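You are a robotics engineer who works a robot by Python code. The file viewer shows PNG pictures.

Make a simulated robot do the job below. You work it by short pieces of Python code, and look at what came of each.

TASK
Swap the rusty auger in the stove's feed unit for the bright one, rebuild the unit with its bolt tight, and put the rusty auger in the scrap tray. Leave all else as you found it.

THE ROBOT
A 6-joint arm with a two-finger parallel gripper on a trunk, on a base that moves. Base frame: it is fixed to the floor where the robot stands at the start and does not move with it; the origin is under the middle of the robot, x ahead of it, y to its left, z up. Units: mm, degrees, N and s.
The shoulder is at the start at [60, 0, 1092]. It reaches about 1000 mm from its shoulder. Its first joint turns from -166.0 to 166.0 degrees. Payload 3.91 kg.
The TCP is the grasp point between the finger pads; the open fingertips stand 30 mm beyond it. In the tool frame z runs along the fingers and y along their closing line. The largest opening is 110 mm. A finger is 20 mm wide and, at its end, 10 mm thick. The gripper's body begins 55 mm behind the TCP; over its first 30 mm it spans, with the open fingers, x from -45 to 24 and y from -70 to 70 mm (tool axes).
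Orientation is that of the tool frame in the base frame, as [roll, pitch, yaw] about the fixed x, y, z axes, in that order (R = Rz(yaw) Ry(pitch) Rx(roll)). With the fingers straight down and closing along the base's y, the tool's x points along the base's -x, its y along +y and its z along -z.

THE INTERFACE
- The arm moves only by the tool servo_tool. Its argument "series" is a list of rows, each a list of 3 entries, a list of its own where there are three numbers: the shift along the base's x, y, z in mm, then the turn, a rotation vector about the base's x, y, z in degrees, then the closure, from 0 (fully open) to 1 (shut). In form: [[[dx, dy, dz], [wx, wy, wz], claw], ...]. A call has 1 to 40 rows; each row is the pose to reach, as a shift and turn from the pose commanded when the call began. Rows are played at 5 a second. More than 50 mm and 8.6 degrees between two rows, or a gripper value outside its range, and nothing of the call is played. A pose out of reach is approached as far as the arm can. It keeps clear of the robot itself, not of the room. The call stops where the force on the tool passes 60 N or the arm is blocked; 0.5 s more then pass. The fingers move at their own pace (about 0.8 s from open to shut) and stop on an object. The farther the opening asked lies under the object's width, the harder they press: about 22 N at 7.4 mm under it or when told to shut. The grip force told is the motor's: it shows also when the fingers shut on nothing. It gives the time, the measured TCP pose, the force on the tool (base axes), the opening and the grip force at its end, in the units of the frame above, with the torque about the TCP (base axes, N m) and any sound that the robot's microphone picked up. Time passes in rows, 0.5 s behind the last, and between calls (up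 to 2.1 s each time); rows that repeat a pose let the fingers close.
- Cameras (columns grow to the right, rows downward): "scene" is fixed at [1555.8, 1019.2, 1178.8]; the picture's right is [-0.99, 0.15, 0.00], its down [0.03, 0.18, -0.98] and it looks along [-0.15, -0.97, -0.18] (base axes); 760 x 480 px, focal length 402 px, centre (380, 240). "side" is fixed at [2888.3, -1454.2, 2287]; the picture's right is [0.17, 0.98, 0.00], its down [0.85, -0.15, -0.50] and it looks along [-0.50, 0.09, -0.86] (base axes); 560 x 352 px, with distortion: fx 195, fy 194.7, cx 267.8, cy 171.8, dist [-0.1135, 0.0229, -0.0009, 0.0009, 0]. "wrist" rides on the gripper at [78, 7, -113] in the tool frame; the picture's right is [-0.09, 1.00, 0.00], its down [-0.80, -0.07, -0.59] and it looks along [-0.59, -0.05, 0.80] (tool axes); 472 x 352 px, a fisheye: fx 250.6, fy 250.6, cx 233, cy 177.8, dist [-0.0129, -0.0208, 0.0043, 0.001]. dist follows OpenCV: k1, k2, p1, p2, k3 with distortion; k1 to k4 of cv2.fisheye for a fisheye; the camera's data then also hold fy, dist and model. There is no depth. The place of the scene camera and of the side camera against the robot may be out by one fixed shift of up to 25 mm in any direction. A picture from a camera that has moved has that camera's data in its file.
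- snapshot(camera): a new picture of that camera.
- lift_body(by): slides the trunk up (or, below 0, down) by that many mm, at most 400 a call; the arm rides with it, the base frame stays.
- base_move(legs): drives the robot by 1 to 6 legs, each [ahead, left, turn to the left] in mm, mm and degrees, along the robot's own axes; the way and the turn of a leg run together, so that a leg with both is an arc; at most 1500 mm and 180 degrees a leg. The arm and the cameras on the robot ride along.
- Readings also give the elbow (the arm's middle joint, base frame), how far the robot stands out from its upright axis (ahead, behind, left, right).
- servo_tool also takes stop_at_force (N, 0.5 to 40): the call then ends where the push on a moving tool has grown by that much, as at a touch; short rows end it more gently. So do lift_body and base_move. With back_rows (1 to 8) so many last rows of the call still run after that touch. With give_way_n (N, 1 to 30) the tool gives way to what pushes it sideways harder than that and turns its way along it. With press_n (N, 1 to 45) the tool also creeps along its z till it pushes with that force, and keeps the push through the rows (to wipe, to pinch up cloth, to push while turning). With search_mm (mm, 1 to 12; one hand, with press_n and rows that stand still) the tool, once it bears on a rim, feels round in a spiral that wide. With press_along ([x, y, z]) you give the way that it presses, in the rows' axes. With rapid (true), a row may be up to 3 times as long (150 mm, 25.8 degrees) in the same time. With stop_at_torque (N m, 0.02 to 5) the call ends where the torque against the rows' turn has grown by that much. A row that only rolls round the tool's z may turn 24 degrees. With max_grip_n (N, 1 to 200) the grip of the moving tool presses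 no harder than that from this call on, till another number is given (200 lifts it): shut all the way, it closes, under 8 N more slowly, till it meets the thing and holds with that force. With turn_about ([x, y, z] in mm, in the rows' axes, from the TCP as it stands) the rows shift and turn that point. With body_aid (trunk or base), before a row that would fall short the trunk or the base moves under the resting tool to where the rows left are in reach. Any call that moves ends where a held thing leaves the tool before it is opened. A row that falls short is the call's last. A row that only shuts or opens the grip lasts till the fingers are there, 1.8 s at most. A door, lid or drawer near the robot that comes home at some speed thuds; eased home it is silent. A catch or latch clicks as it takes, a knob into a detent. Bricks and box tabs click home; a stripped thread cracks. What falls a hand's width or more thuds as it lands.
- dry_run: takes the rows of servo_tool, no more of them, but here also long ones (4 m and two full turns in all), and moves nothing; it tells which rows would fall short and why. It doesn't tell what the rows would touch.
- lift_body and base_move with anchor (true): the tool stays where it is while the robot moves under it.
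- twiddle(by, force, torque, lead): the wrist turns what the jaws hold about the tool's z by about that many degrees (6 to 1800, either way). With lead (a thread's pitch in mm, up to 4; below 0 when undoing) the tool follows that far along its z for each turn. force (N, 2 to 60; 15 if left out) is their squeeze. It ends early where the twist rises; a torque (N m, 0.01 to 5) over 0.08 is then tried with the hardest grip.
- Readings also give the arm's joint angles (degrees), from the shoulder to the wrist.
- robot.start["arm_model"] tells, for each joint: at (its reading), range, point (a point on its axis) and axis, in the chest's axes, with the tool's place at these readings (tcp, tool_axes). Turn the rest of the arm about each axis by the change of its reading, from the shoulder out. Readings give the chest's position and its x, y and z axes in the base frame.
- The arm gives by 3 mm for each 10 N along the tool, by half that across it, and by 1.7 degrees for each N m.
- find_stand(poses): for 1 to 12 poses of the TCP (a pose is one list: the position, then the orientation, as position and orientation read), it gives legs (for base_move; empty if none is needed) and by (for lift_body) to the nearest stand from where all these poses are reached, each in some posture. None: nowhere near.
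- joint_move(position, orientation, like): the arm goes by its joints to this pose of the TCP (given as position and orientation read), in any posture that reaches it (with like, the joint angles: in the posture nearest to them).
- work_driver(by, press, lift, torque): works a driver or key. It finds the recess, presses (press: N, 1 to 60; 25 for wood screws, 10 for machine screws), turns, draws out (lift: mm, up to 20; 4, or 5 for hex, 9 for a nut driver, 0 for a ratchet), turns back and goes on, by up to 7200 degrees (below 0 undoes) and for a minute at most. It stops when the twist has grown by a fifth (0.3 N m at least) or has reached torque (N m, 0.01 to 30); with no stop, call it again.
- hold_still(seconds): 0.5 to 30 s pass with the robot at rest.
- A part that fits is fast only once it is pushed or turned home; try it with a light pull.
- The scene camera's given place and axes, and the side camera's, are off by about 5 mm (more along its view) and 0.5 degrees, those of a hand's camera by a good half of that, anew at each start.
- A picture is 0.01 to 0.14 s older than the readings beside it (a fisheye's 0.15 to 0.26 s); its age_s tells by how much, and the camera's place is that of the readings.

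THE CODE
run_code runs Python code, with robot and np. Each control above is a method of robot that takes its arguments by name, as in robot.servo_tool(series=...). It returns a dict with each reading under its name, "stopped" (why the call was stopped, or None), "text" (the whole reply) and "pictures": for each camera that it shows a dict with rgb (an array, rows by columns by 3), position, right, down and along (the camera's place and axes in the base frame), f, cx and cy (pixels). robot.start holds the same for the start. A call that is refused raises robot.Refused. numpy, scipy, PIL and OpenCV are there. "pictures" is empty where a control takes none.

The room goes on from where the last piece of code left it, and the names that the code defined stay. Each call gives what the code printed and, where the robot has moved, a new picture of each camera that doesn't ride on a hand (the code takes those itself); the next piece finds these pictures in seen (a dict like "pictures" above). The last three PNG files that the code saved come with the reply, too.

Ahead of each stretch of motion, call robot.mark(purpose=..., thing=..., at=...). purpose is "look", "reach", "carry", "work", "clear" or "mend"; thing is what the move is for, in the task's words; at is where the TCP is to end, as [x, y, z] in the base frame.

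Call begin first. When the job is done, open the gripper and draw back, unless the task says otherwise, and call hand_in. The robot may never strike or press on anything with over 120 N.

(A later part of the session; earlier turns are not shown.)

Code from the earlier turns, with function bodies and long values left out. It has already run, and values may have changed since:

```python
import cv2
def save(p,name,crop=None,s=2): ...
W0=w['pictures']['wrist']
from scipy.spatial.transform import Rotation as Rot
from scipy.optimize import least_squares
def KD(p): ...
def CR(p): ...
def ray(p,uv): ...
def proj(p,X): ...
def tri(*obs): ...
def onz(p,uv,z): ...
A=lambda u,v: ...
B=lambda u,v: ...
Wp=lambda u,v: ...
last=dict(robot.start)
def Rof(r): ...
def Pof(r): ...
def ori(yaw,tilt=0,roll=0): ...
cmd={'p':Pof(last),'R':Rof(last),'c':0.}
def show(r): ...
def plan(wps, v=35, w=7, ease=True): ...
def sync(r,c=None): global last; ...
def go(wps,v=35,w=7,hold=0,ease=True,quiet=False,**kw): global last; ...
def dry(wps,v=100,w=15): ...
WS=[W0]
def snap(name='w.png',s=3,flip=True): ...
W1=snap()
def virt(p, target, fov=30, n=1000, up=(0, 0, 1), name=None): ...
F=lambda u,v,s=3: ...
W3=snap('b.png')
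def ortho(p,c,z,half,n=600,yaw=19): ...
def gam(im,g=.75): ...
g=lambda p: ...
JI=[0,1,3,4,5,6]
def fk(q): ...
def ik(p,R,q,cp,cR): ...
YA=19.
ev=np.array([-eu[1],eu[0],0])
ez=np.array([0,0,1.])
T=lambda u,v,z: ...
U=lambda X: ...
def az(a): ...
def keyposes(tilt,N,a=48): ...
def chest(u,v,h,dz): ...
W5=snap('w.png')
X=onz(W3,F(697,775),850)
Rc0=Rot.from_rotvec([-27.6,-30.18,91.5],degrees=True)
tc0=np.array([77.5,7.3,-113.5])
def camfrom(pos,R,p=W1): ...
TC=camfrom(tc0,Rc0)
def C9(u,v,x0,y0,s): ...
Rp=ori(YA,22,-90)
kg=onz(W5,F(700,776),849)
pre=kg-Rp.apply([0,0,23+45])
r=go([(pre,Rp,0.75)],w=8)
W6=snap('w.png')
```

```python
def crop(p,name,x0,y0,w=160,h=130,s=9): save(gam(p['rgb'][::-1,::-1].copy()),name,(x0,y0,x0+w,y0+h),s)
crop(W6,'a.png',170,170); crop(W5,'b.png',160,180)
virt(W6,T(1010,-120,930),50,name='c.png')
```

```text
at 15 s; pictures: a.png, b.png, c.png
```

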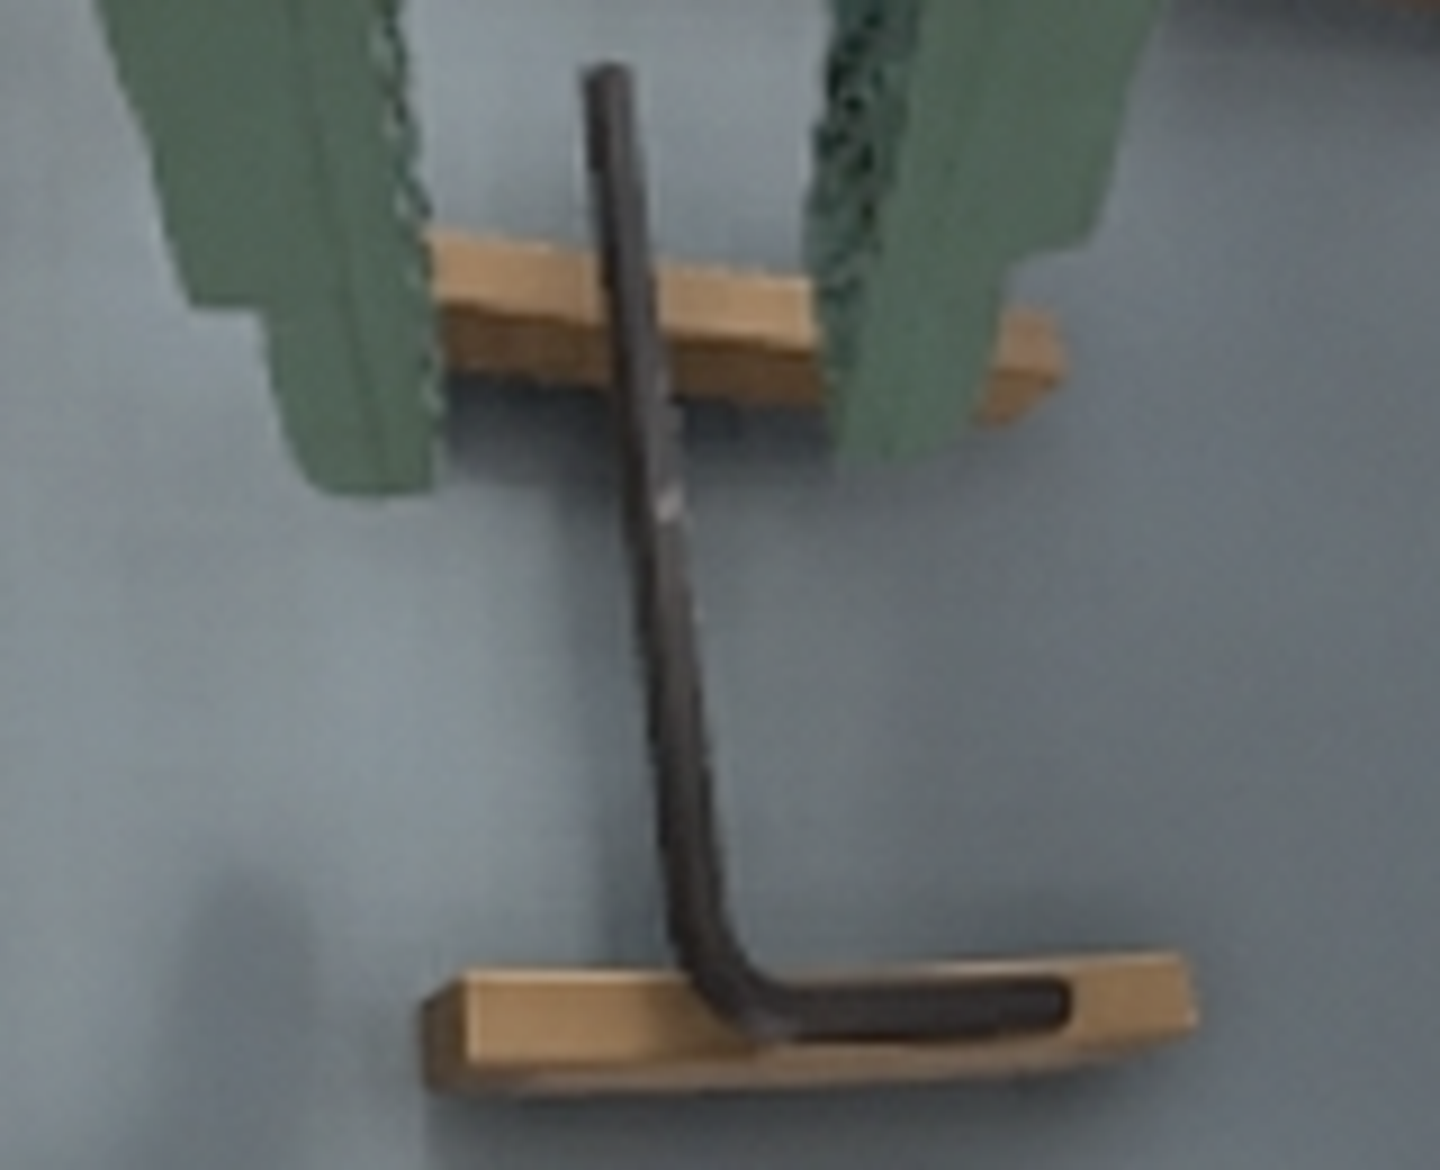

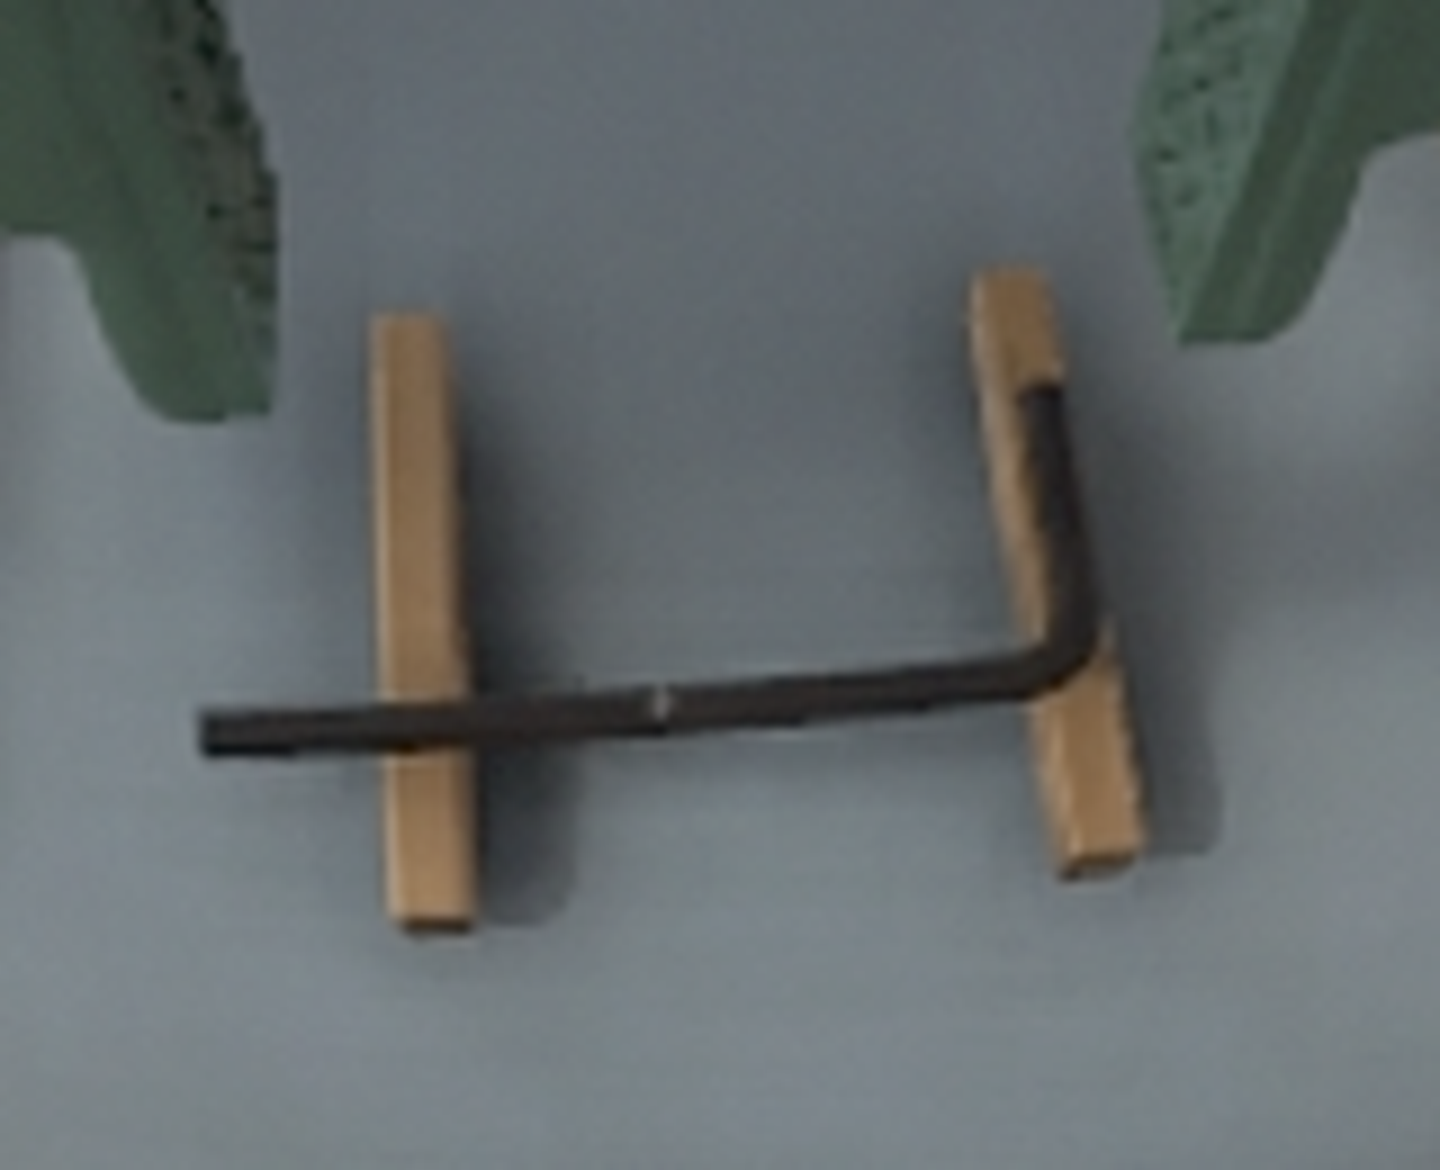

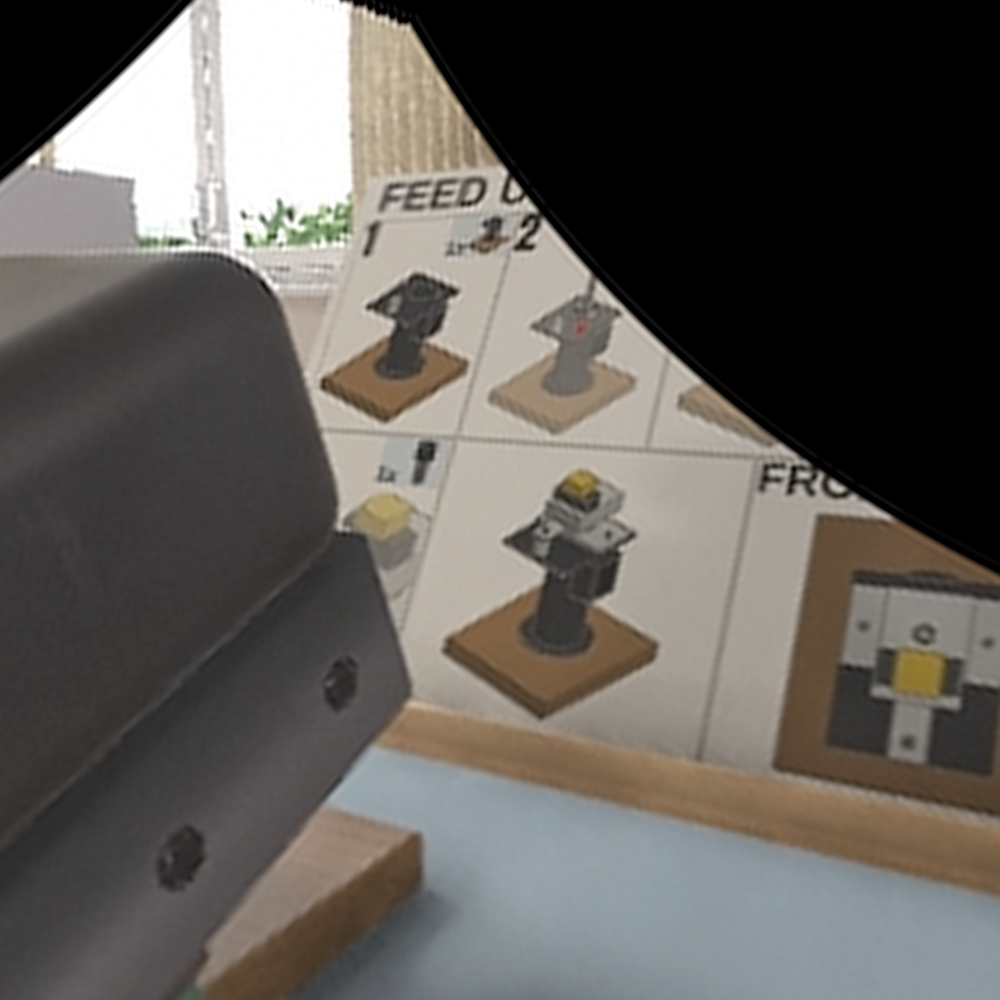

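```python
W0['tp']=Pof(robot.start);W0['tR']=Rof(robot.start)
c6=lambda u,v:C9(u,v,170,170,9); c5=lambda u,v:C9(u,v,160,180,9)
OBS={
'ktip':[(2,F(877,983)),(3,c5(192,733)),(5,c5(200,733)),(6,c6(607,76))],
'kshort':[(2,F(1058,892)),(3,c5(1027,390)),(5,c5(1040,388)),(6,c6(1063,1003))],
'kmark':[(3,c5(647,702)),(5,c5(660,702)),(6,c6(670,503))],
'rR_nl':[(3,c5(1043,856)),(5,c5(1063,856)),(6,c6(468,973))],
'rR_nr':[(3,c5(1130,848)),(5,c5(1147,845)),(6,c6(470,1063))],
'rR_fl':[(3,c5(968,272)),(5,c5(982,268)),(6,c6(1188,953))],
'rR_fr':[(3,c5(1030,268)),(5,c5(1046,266)),(6,c6(1198,1020))],
'rL_fr':[(3,c5(436,315)),(5,c5(445,313)),(6,c6(1070,370))],
'bNR':[(2,F(763,1004)),(3,F(398,810))],
'bNL':[(2,F(377,974)),(3,F(55,772)),(5,F(55,771)),(0,F(268,1008,5))],
'bFR':[(1,F(812,907)),(2,F(750,696)),(6,F(1072,502))],
'pinR':[(2,F(629,533)),(3,F(147,191)),(5,F(148,185))],
'matNR':[(2,F(1207,1044)),(3,F(1037,921)),(0,F(1043,845,5))],
'matFR':[(1,F(1040,822)),(2,F(1031,614)),(6,F(1268,909))],
'plNL':[(0,F(157,742,5)),(1,F(526,914)),(2,F(320,728))],
'plNR':[(1,F(783,910)),(2,F(650,742)),(3,F(52,470))],
'bolt':[(1,F(646,829)),(0,F(216,606,5))],
'holder':[(2,F(139,652)),(1,F(233,860))],
'augtop':[(2,F(3,612)),(1,F(196,808))],
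}
FING=[(c5(270,412),32.95),(c5(1181,345),-32.95),(c6(437,489),14),(c6(836,463),-14)]
def BA(OBS,verbose=True):
    global Rc,tc,TC,LM,CAM,TOOL
    vs=sorted({i for o in OBS.values() for i,_ in o}); ns=list(OBS)
    x0=np.r_[np.zeros(7+6*len(vs)),np.concatenate([tri(*[(WS[i],uv) for i,uv in OBS[n]])[0] for n in ns])]
    pri={}
    for i in vs:
        p=WS[i];Rt=Rot.from_matrix(CR(p))*Rc0.inv()
        pri[i]=((p['position']-Rt.apply(tc0)+p['tp'])/2,Rot.concatenate([Rt,p['tR']]).mean())
    byv={i:[(k,uv) for k,n in enumerate(ns) for j,uv in OBS[n] if j==i] for i in vs}
    def un(x):
        Rc=Rot.from_rotvec(x[3:6],degrees=True)*Rc0;tc=tc0+x[:3];cams={};tools={}
        for k,i in enumerate(vs):
            d=x[7+6*k:13+6*k];R=Rot.from_rotvec(d[3:],degrees=True)*pri[i][1];P=pri[i][0]+d[:3]
            tools[i]=(P,R);cams[i]=camfrom(P+R.apply(tc),R*Rc,WS[i])
        return Rc,tc,cams,tools,x[7+6*len(vs):].reshape(-1,3)
    def f(x):
        Rc,tc,cams,_,X=un(x);res=[x[:3]/2.5,x[3:6]/.3,[x[6]/1.5],(x[7:7+6*len(vs)].reshape(-1,6)/[.7,.7,.7,.1,.1,.1]).ravel()]
        res.append((proj(camfrom(tc,Rc),[[8.5+x[6],y,30] for _,y in FING])-[uv for uv,_ in FING]).ravel()/.5)
        for i in vs: res.append((proj(cams[i],X[[k for k,_ in byv[i]]])-[uv for _,uv in byv[i]]).ravel()/.5)
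        return np.concatenate(res)
    s=least_squares(f,x0,loss='soft_l1',f_scale=2);Rc,tc,CAM,TOOL,X=un(s.x);TC=camfrom(tc,Rc);LM=dict(zip(ns,X))
    print('handeye',s.x[:7],'sd',np.sqrt(np.diag(np.linalg.inv(s.jac.T@s.jac)))[:7],'cost',s.cost)
    if verbose:
        for k,i in enumerate(vs): print(i,s.x[7+6*k:13+6*k])
        for n in ns: print(n,U(LM[n]),[round(float(np.linalg.norm(proj(CAM[i],LM[n])-uv)),1) for i,uv in OBS[n]])
BA(OBS)
def vert(p,uv,X):
    o,d=ray(p,uv);t=np.dot(X[:2]-o[:2],d[:2])/np.dot(d[:2],d[:2]);return o+t*d
print('rest bottom',U(vert(CAM[6],c6(1003,428),LM['rL_fr'])),U(vert(CAM[6],c6(420,1008),LM['rR_nl'])),U(vert(CAM[6],F(1051,526),LM['bFR'])))
print('cmd',U(cmd['p']),'tool',U(TOOL[6][0]))
```

```text
handeye [ 1.65 -0.39 -3.23 -0.26  0.08 -0.15  2.15] sd [0.97 0.5  0.85 0.16 0.16 0.15 0.75] cost 29.516494949039597
0 [ 0.13 -0.07  0.22  0.04 -0.01 -0.05]
1 [-0.23 -0.79 -0.08 -0.12 -0.03 -0.04]
2 [-1.   -0.67 -0.44 -0.03 -0.04  0.08]
3 [-0.4   0.61  0.8   0.01  0.1  -0.06]
5 [ 1.14  0.84  0.07  0.03 -0.02 -0.03]
6 [ 0.43  0.09 -0.53 -0.    0.06  0.  ]
ktip [ 655.08 -243.68  857.56] [0.2, 0.4, 0.1, 0.3]
kshort [ 688.04 -334.84  857.53] [0.3, 0.2, 0.4, 0.4]
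kmark [ 654.85 -290.95  861.37] [0.2, 0.0, 0.2]
rR_nl [ 636.84 -330.07  852.63] [0.3, 0.3, 0.3]
rR_nr [ 635.67 -338.23  855.87] [0.1, 0.2, 0.2]
rR_fl [ 703.87 -330.71  855.81] [0.0, 0.0, 0.0]
rR_fr [ 702.6  -337.54  857.39] [0.2, 0.1, 0.2]
rL_fr [ 702.81 -270.61  856.93] [0.3, 0.1, 0.2]
bNR [ 646.59 -195.94  859.49] [0.7, 0.5]
bNL [645.73 -28.31 862.29] [0.3, 0.2, 0.3, 0.3]
bFR [ 832.33 -194.34  859.25] [0.4, 0.2, 0.2]
pinR [ 758.38 -150.54 1018.31] [0.9, 0.4, 0.3]
matNR [ 593.18 -394.42  845.19] [1.0, 0.3, 0.3]
matFR [ 913.48 -393.8   843.66] [0.4, 0.4, 0.6]
plNL [ 666.59  -61.52 1007.32] [0.6, 0.3, 0.4]
plNR [ 671.15 -162.87 1001.89] [0.6, 1.0, 1.1]
bolt [ 679.42 -112.32 1041.11] [0.0, 0.0]
holder [845.14 258.75 866.61] [0.3, 0.4]
augtop [ 666.69   89.33 1045.5 ] [0.0, 0.1]
rest bottom [ 702.56 -270.3   843.57] [ 637.01 -330.31  840.13] [ 833.24 -195.67  842.8 ]
cmd [ 631.97 -292.35  912.05] tool [ 629.15 -290.88  914.07]
at 15 s; pictures: none, as the robot has not moved
```

```python
Rp=ori(YA,30,-90); KG=T(655,-287,858); off=cmd['p']-TOOL[6][0]; print(off)
zt=Rp.apply([0,0,1])
robot.mark(purpose='reach',thing='hex key',at=list(KG-22*zt))
r=go([(KG+off-36*zt,Rp,0.875)],v=20)
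r=go([(KG+off-22.5*zt,Rp,None)],v=2.5,ease=False,stop_at_force=3)
W7=snap('w.png'); crop(W7,'a.png',170,170,160,160,8)
```

```text
[ 3.14 -0.47 -2.02]
{'stopped': None, 'position': [695.7, -65.0, 892.9], 'orientation': [-151.4, 0.3, -71.3], 'ft_force': [-0.8, 0.7, 0.0], 'moment': [0.02, 0.01, -0.01], 'grip_width': 13.1, 'gripper_force': 0.0, 'joint angles': [18.3, 48.2, 0.0, 94.3, 51.5, 21.9, -172.9]}
  > out of reach, approached as far as the arm can: row 4 (row 4: joint 6 at its end (1 is at the shoulder); short by 4.0 mm and 1.0 degrees)
  > joints allow a turn about the tool's z of: [340.0, 0.0]
{'stopped': None, 'position': [703.0, -63.7, 881.3], 'orientation': [-151.4, 0.4, -71.0], 'ft_force': [0.9, -0.6, 0.0], 'moment': [0.01, 0.01, 0.0], 'grip_width': 13.1, 'gripper_force': 0.0, 'joint angles': [17.9, 50.0, 0.0, 93.2, 52.6, 21.4, -173.7]}
  > joints allow a turn about the tool's z of: [340.0, 0.0]
W 7
at 19 s; pictures: scene, side, w.png, a.png
```

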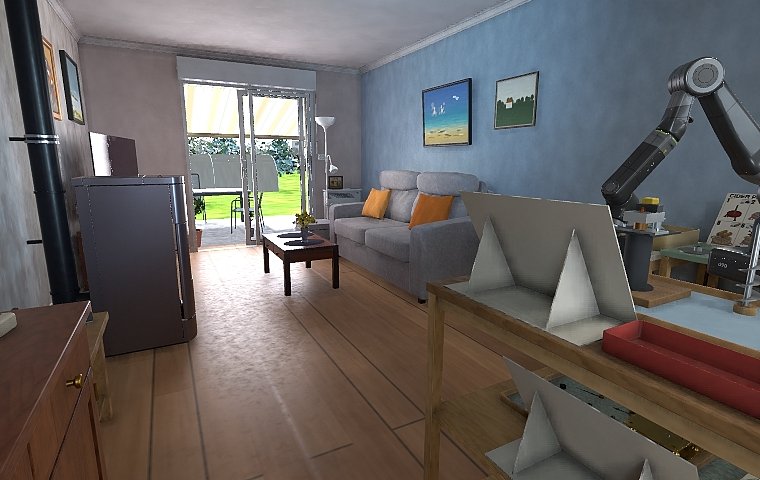

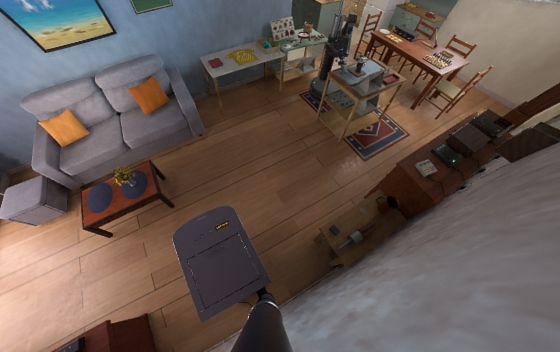

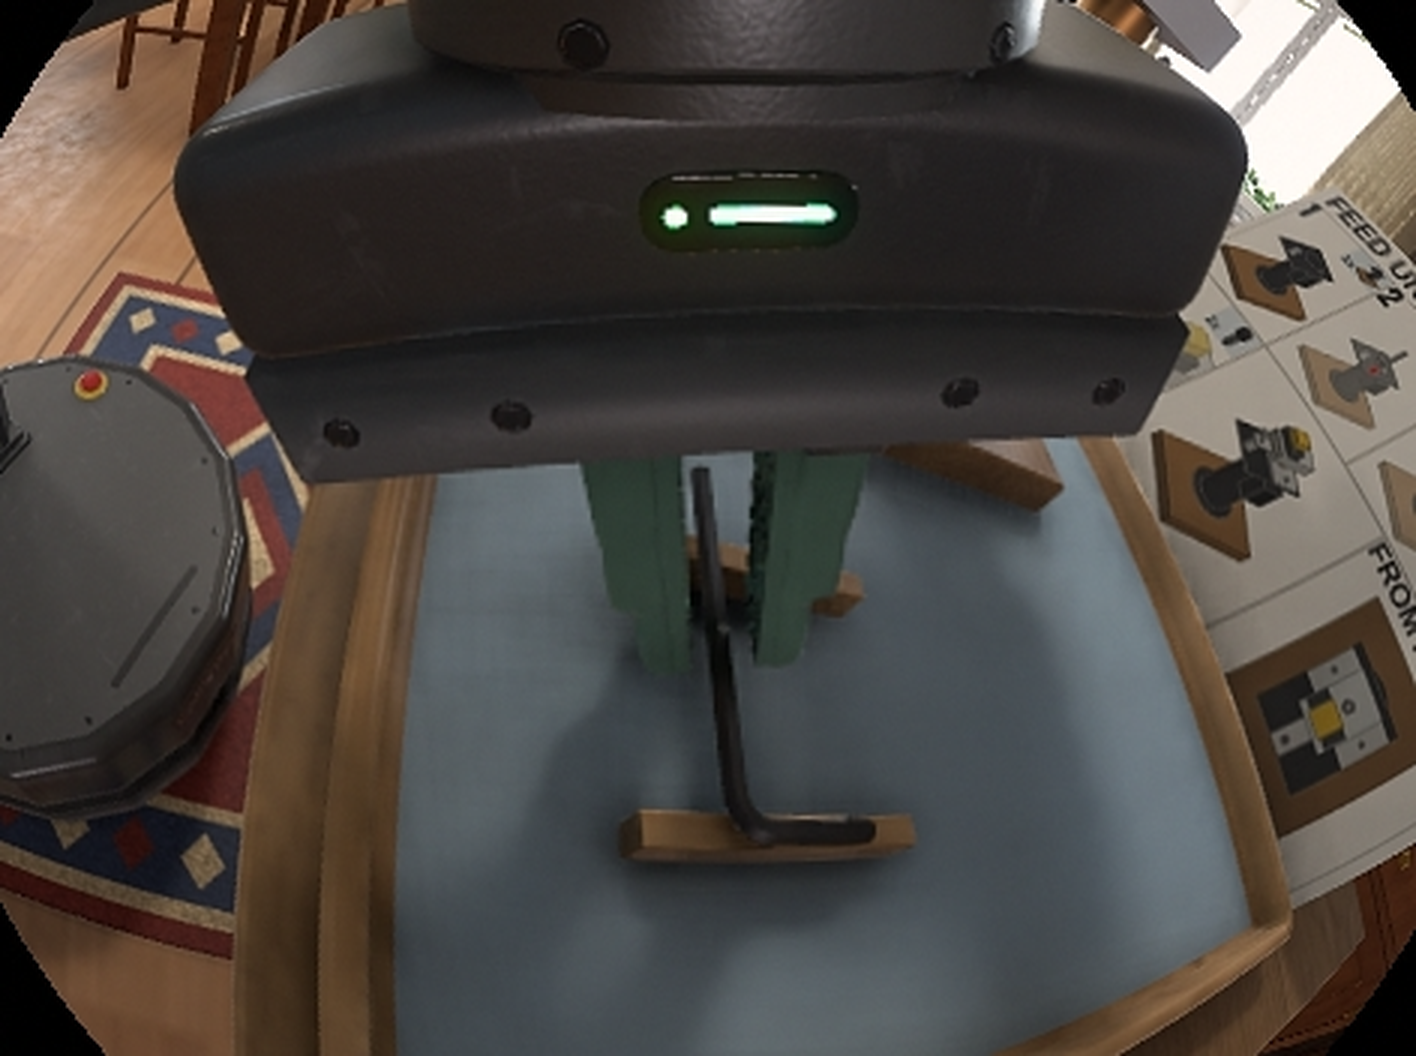

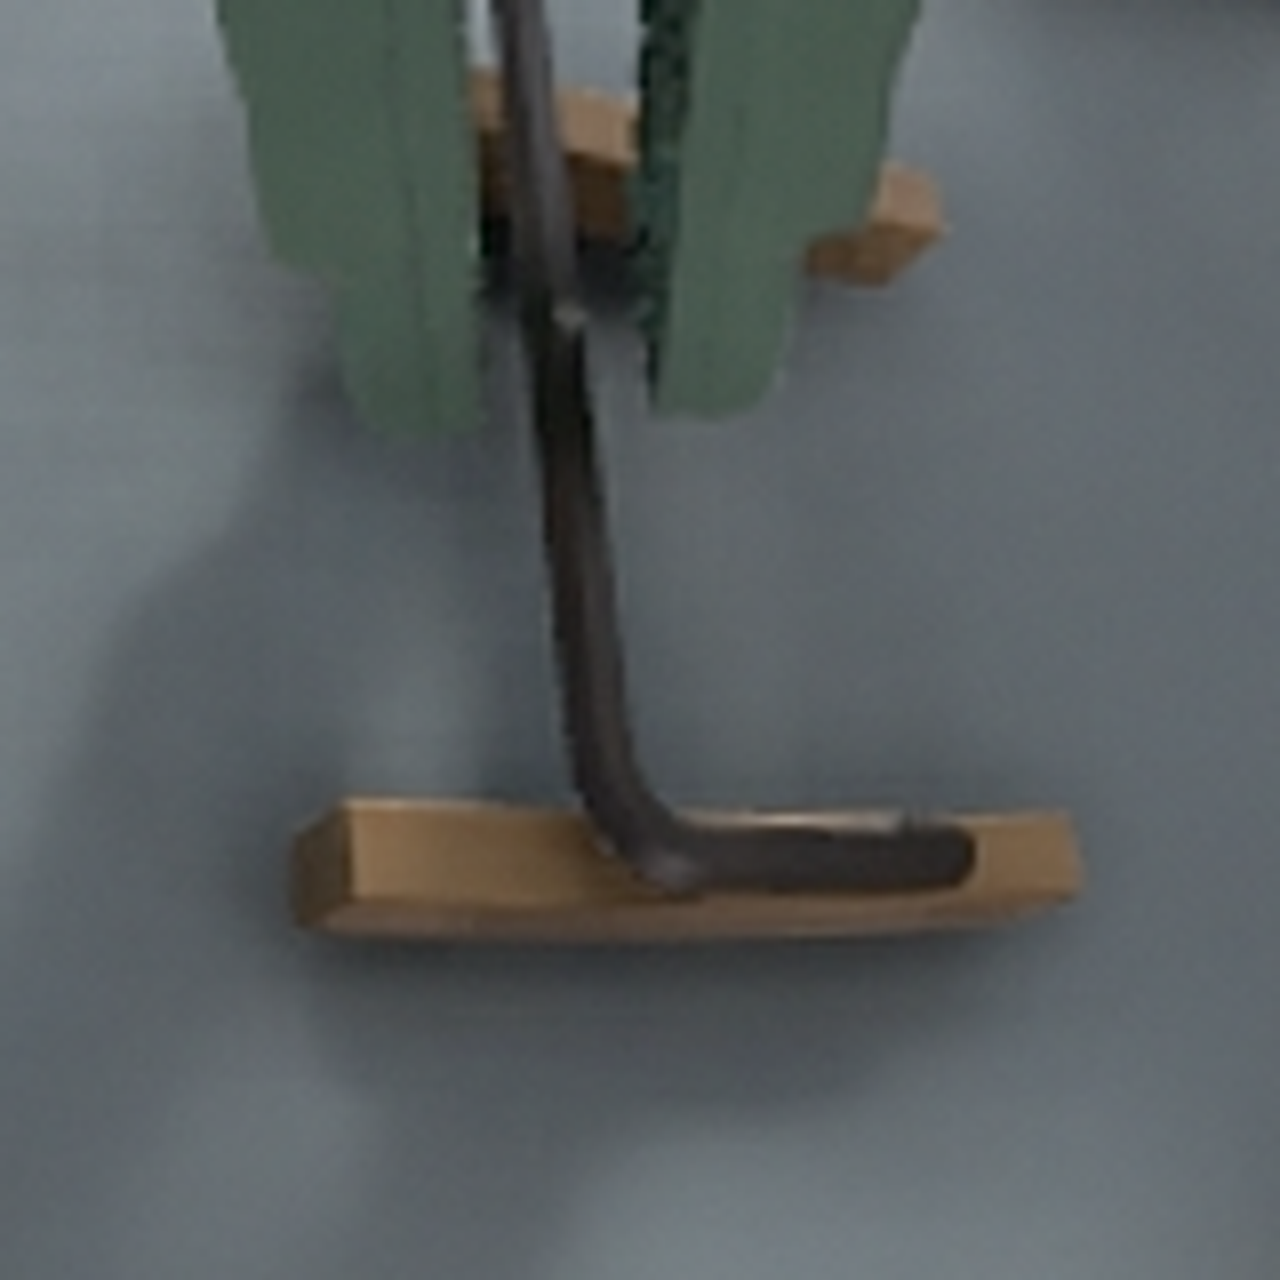

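```python
c7=lambda u,v:C9(u,v,170,170,8)
def add(i,**kw):
    for n,uv in kw.items(): OBS.setdefault(n,[]).append((i,uv))
add(7,ktip=F(700,471),kshort=c7(968,856),kmark=c7(570,318),rR_nl=c7(347,800),rR_nr=c7(353,901),rR_fl=c7(1068,812),rR_fr=c7(1085,886),rL_fr=c7(948,226),bFR=F(1063,487),matFR=F(1254,924))
FING+= [(c7(481,428),6.55),(c7(655,416),-6.55)]
BA(OBS,False)
def intool(i,X): return TOOL[i][1].inv().apply(X-TOOL[i][0])
for n in ['ktip','kshort','kmark','rL_fr']: print(n,U(LM[n]),intool(7,LM[n]))
print(U(TOOL[7][0]),U(TOOL[7][0]+TOOL[7][1].apply([0,15,30])))
print('rest bottom',U(vert(CAM[7],c7(885,287),LM['rL_fr'])),U(vert(CAM[7],c7(291,845),LM['rR_nl'])))
cp=np.array(last['chest position']);cR=Rot.from_matrix(np.array(last['chest axes']).T)
bolt=LM['bolt'];print(bolt)
qq=[0,30,0,80,-70,80,-150]
for N in (20,30,50,70,90,110,130,140):
    _,Ru,pu=keyposes(30,N)
    qq,e=ik(pu,Ru,qq,cp,cR); print(' N',N,qq,round(e,1))
```

```text
handeye [ 0.85 -0.41 -3.26 -0.27  0.13 -0.15  1.49] sd [0.95 0.48 0.82 0.15 0.15 0.15 0.74] cost 40.80077375405162
ktip [ 656.44 -243.46  856.04] [-44.91   0.93  29.23]
kshort [ 689.01 -334.91  857.37] [ 46.48 -28.72  43.19]
kmark [ 656.26 -290.86  859.55] [ 2.47 -0.8  25.83]
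rL_fr [ 704.32 -270.3   855.19] [-18.14 -40.84  52.74]
[ 643.21 -288.52  881.87] [ 644.38 -288.3   848.35]
rest bottom [ 704.68 -270.75  843.44] [ 638.25 -330.75  840.62]
[ 680.31  115.94 1040.58]
 N 20 [ -24.15   52.42    0.     66.23  -14.5   118.99 -104.87] 0.0
 N 30 [ -26.81   50.12    0.     72.05  -20.75  113.7  -110.33] 0.0
 N 50 [ -31.43   44.78    0.     84.86  -32.47  101.47 -118.34] 0.0
 N 70 [ -34.5    38.84    0.     98.56  -44.76   87.88 -122.97] 0.0
 N 90 [ -34.58   32.72    0.    112.28  -60.3    73.57 -124.46] 0.0
 N 110 [ -28.61   26.92    0.    124.55  -83.48   58.88 -122.4 ] 0.0
 N 130 [ -12.09   22.14    0.    131.92 -121.13   43.49 -114.76] 0.0
 N 140 [  -0.42   20.33    0.    131.78 -147.16   35.24 -106.23] 0.0
at 19 s; pictures: none, as the robot has not moved
```

```python
sync(last); zt=cmd['R'].apply([0,0,1])
Rn=Rot.from_rotvec(ev*0.5,degrees=True)*cmd['R']
r=go([(cmd['p']+6.5*zt,Rn,None)],v=2,ease=False,stop_at_force=3)
if r['stopped']: r=go([(cmd['p']+0.7*ez,None,1)],ease=False,hold=2)
else: r=go([(None,None,1)],ease=False,hold=2)
W8=snap('w.png'); crop(W8,'a.png',170,150,160,160,8)
KEYPOSE=(Pof(r),Rof(r))
```

```text
{'stopped': "stopped in row 3: the force on the tool changed by as much as was asked; the commanded pose now lies on the row's line, as far along as the tool got", 'position': [702.7, -62.3, 880.2], 'orientation': [-151.7, 0.3, -71.1], 'ft_force': [0.7, 2.1, 1.4], 'moment': [0.03, -0.03, 0.0], 'grip_width': 12.5, 'gripper_force': 0.0, 'joint angles': [17.8, 50.2, 0.0, 93.1, 52.5, 21.1, -173.6]}
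  > joints allow a turn about the tool's z of: [340.0, 0.0]
  > stopped in row 3: the force on the tool changed by as much as was asked; the commanded pose now lies on the row's line, as far along as the tool got
{'stopped': None, 'position': [703.0, -62.4, 880.7], 'orientation': [-151.8, 0.3, -71.1], 'ft_force': [0.0, -0.2, 0.1], 'moment': [-0.03, 0.05, -0.01], 'grip_width': 4.3, 'gripper_force': 22.8, 'joint angles': [17.6, 50.1, 0.0, 93.2, 52.2, 21.1, -173.2]}
  > mean force: [0.23, -0.15, 0.22]
  > joints allow a turn about the tool's z of: [340.0, 0.0]
W 8
at 21 s; pictures: scene, side, w.png, a.png
```

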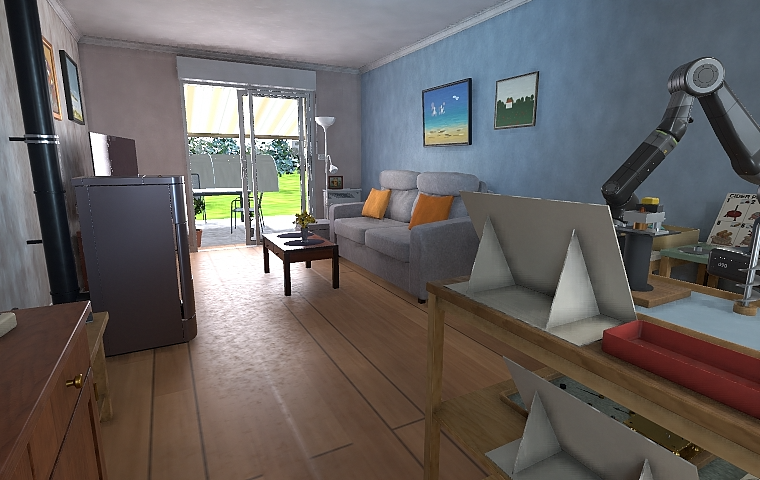

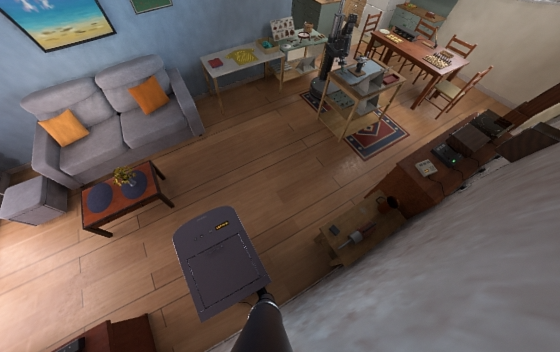

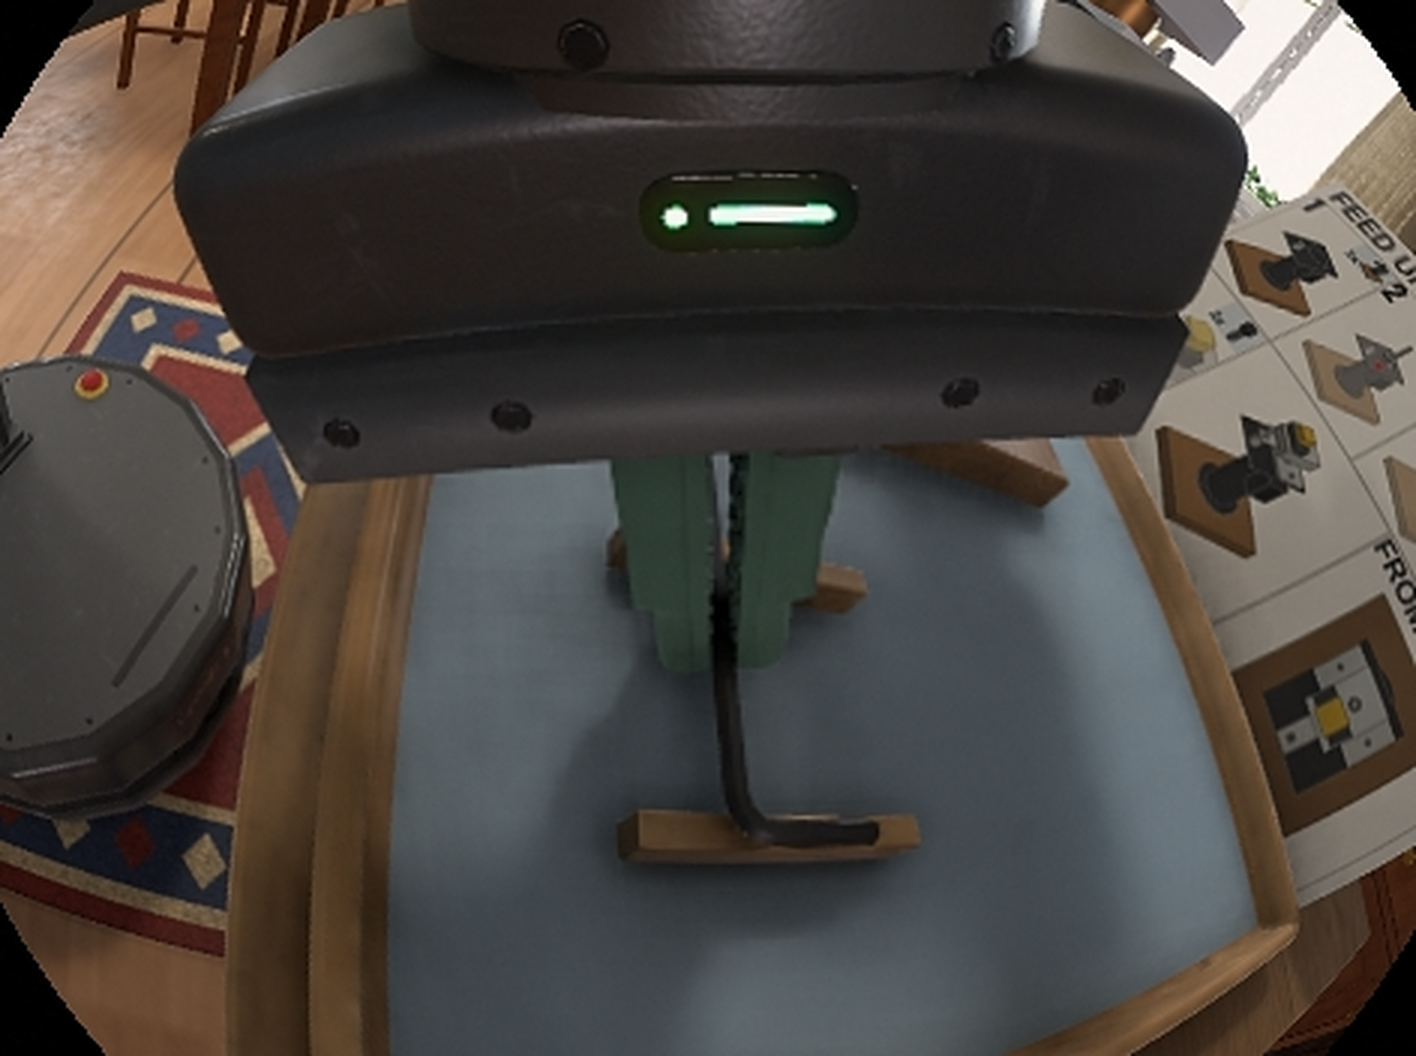

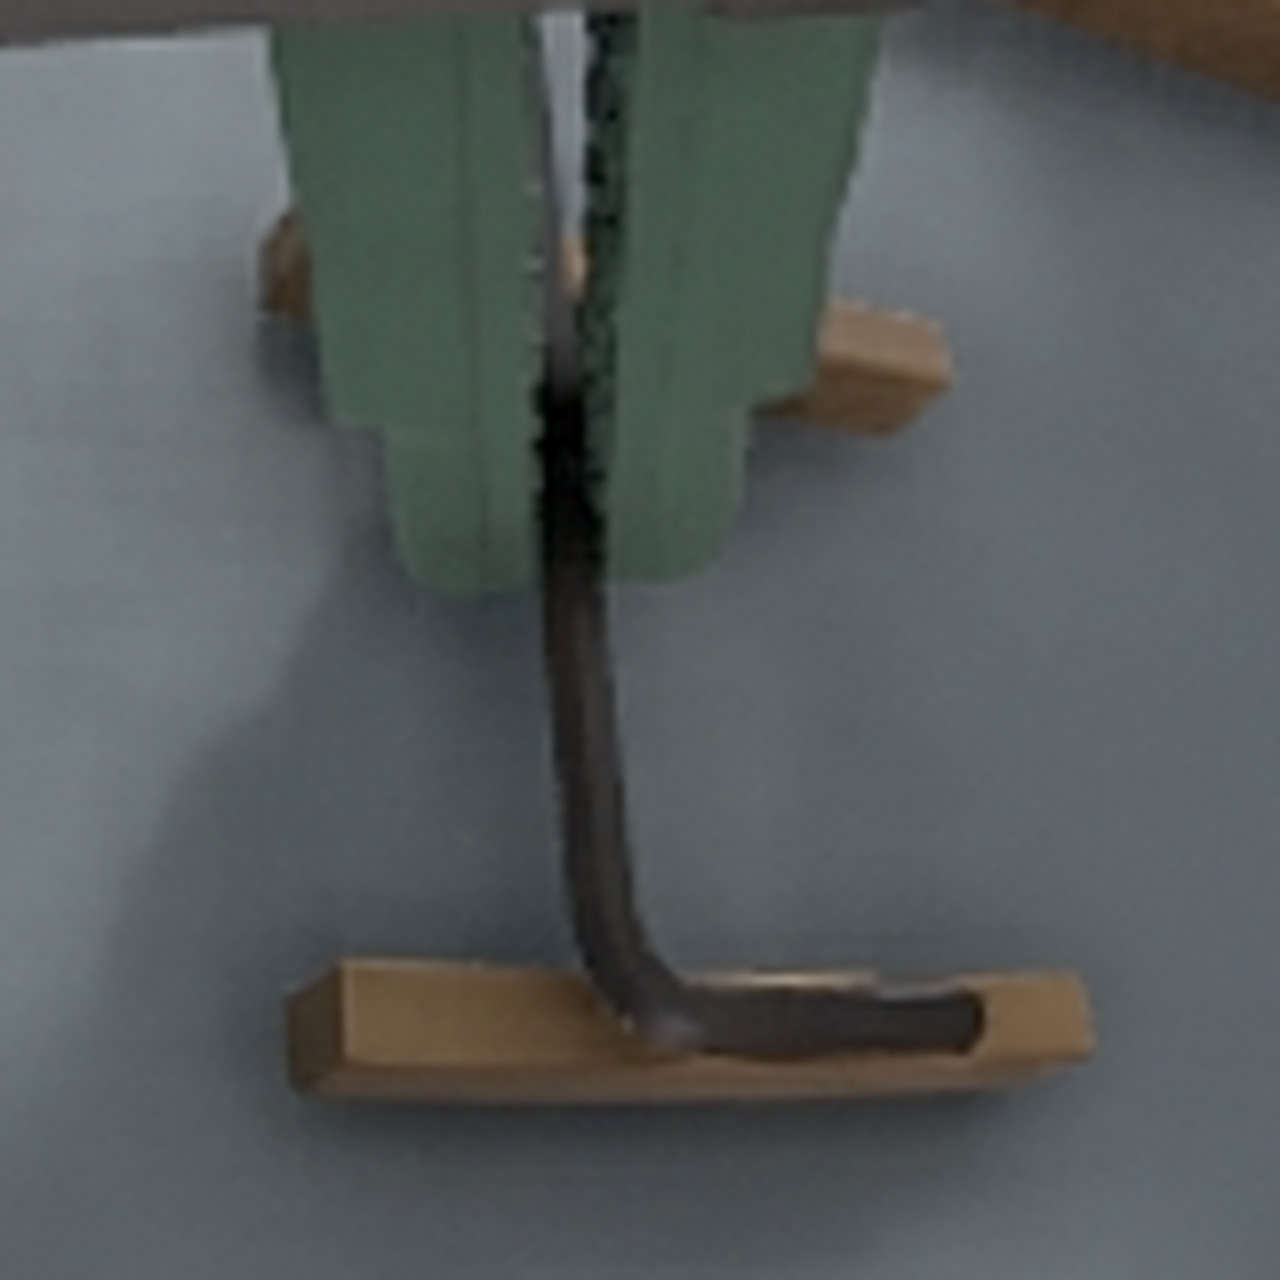

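```python
o,d=ray(TC,C9(980,1022,170,150,8)); KT=o+d*(40.5-o[2])/d[2]; print('tip in tool',KT)
o,d=ray(TC,C9(600,900,170,150,8)); print(o+d*(24-o[2])/d[2])
St=np.array([0,-np.cos(np.radians(29.5)),np.sin(np.radians(29.5))]);Lt=np.array([-1.,0,0])
def keyR(N): return Rot.from_matrix(np.array([-ez,az(N+90),az(N)]).T@np.array([St,Lt,np.cross(St,Lt)]))
def keyP(N,tip): R=keyR(N); return np.array(tip)-R.apply(KT),R
def sim(wps,v=60,w=12):
    rows=plan(wps,v,w,False)[0];q=np.array(last['joint angles']);c=np.array(last['chest position']),Rot.from_matrix(np.array(last['chest axes']).T)
    for a,b,_ in rows:
        p=cmd['p']+a;R=Rot.from_rotvec(b,degrees=True)*cmd['R'];q,e=ik(p,R,q,*c);print(U(p).round(),'z',U(R.apply([0,0,1])),'x',U(R.apply([1,0,0])),q[JI].round(),round(e,1))
def slerp(A,B,f): return Rot.from_rotvec((B*A.inv()).as_rotvec()*f)*A
p2,R2=keyP(45,bolt+25*ez)
Ra=ori(YA,15,-85); Rb=slerp(Ra,R2,.3)
wa=[(cmd['p']+15*ez,None,None),(T(625,-280,1000),Ra,None),(T(625,-230,1110),slerp(Ra,R2,.15),None),(T(640,-110,1140),Rb,None)]
sim(wa+[(p2,R2,None)])
```

```text
tip in tool [ 47.74 -29.47  40.5 ]
[38.48  0.3  24.  ]
[ 637. -285.  937.] z [ 0.39  0.   -0.92] x [-0.03 -1.   -0.01] [  16.   41.   96.   31.   27. -149.] 0.0
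[ 626. -281.  992.] z [ 0.28 -0.   -0.96] x [-0.08 -1.   -0.02] [  14.   35.   95.   15.   37. -129.] 0.0
[ 625. -260. 1044.] z [ 0.19 -0.02 -0.98] x [-0.04 -1.    0.01] [  10.   29.   94.    7.   47. -120.] 0.0
[ 625. -237. 1095.] z [ 0.1  -0.04 -0.99] x [ 0.02 -1.    0.05] [   5.   24.   92.    1.   57. -116.] 0.0
[ 630. -191. 1120.] z [ 0.02 -0.07 -1.  ] x [ 0.07 -0.99  0.08] [  -2.   22.   91.   -4.   64. -109.] 0.0
[ 637. -137. 1133.] z [-0.07 -0.11 -0.99] x [ 0.13 -0.99  0.1 ] [ -11.   21.   91.   -7.   71. -103.] 0.0
[ 642. -106. 1137.] z [-0.18 -0.16 -0.97] x [ 0.22 -0.97  0.12] [ -17.   23.   88.  -10.   78. -101.] 0.0
[ 646.  -97. 1132.] z [-0.31 -0.25 -0.92] x [ 0.33 -0.93  0.14] [ -20.   27.   86.  -14.   85. -104.] 0.0
[ 650.  -89. 1127.] z [-0.42 -0.34 -0.84] x [ 0.44 -0.89  0.13] [ -23.   32.   83.  -18.   92. -107.] 0.0
[ 654.  -80. 1122.] z [-0.52 -0.43 -0.74] x [ 0.54 -0.83  0.11] [ -25.   36.   82.  -22.   98. -110.] 0.0
[ 658.  -72. 1116.] z [-0.58 -0.52 -0.62] x [ 0.63 -0.77  0.06] [ -28.   40.   81.  -26.  103. -114.] 0.0
[ 662.  -63. 1111.] z [-0.62 -0.62 -0.49] x [ 0.71 -0.71 -0.  ] [ -30.   44.   80.  -30.  108. -119.] 0.0
at 21 s; pictures: none, as the robot has not moved
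```

```python
def via(pt,p1,R1,c=None,n=4,p0=None,R0=None):
    p0=cmd['p'] if p0 is None else p0;R0=cmd['R'] if R0 is None else R0
    a=p0+R0.apply(pt);b=p1+R1.apply(pt);out=[]
    for k in range(1,n+1):
        R=slerp(R0,R1,k/n);out.append((a+(b-a)*k/n-R.apply(pt),R,c))
    return out
robot.mark(purpose='carry',thing='hex key to the bolt',at=list(p2))
r=go([(cmd['p']+15*ez,slerp(cmd['R'],Ra,.1),None),(T(615,-275,1000),Ra,None),(T(615,-225,1105),slerp(Ra,R2,.15),None),(T(635,-80,1120),slerp(Ra,R2,.35),None)],v=30)
W9=snap('a.png')
if not r['stopped'] and r['grip_width']>3:
    r=go(via(KT,p2,R2),v=20)
    W10=snap('b.png')
```

```text
{'stopped': None, 'position': [627.1, 130.9, 1121.1], 'orientation': [169.4, -7.1, -59.3], 'ft_force': [-0.6, -0.4, -1.2], 'moment': [0.0, -0.02, 0.0], 'grip_width': 4.3, 'gripper_force': 21.9, 'joint angles': [-20.8, 24.3, 0.0, 90.7, -9.0, 74.5, -96.1]}
  > joints allow a turn about the tool's z of: [260.0, -70.0]
W 9
{'stopped': None, 'position': [646.2, 154.4, 1111.3], 'orientation': [119.6, -0.3, -25.9], 'ft_force': [0.3, 0.4, 0.0], 'moment': [0.01, -0.01, 0.01], 'grip_width': 4.3, 'gripper_force': 22.1, 'joint angles': [-30.7, 46.1, 0.0, 78.3, -30.4, 108.5, -118.3]}
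  > joints allow a turn about the tool's z of: [290.0, -50.0]
W 10
at 28 s; pictures: scene, side, a.png, b.png
```

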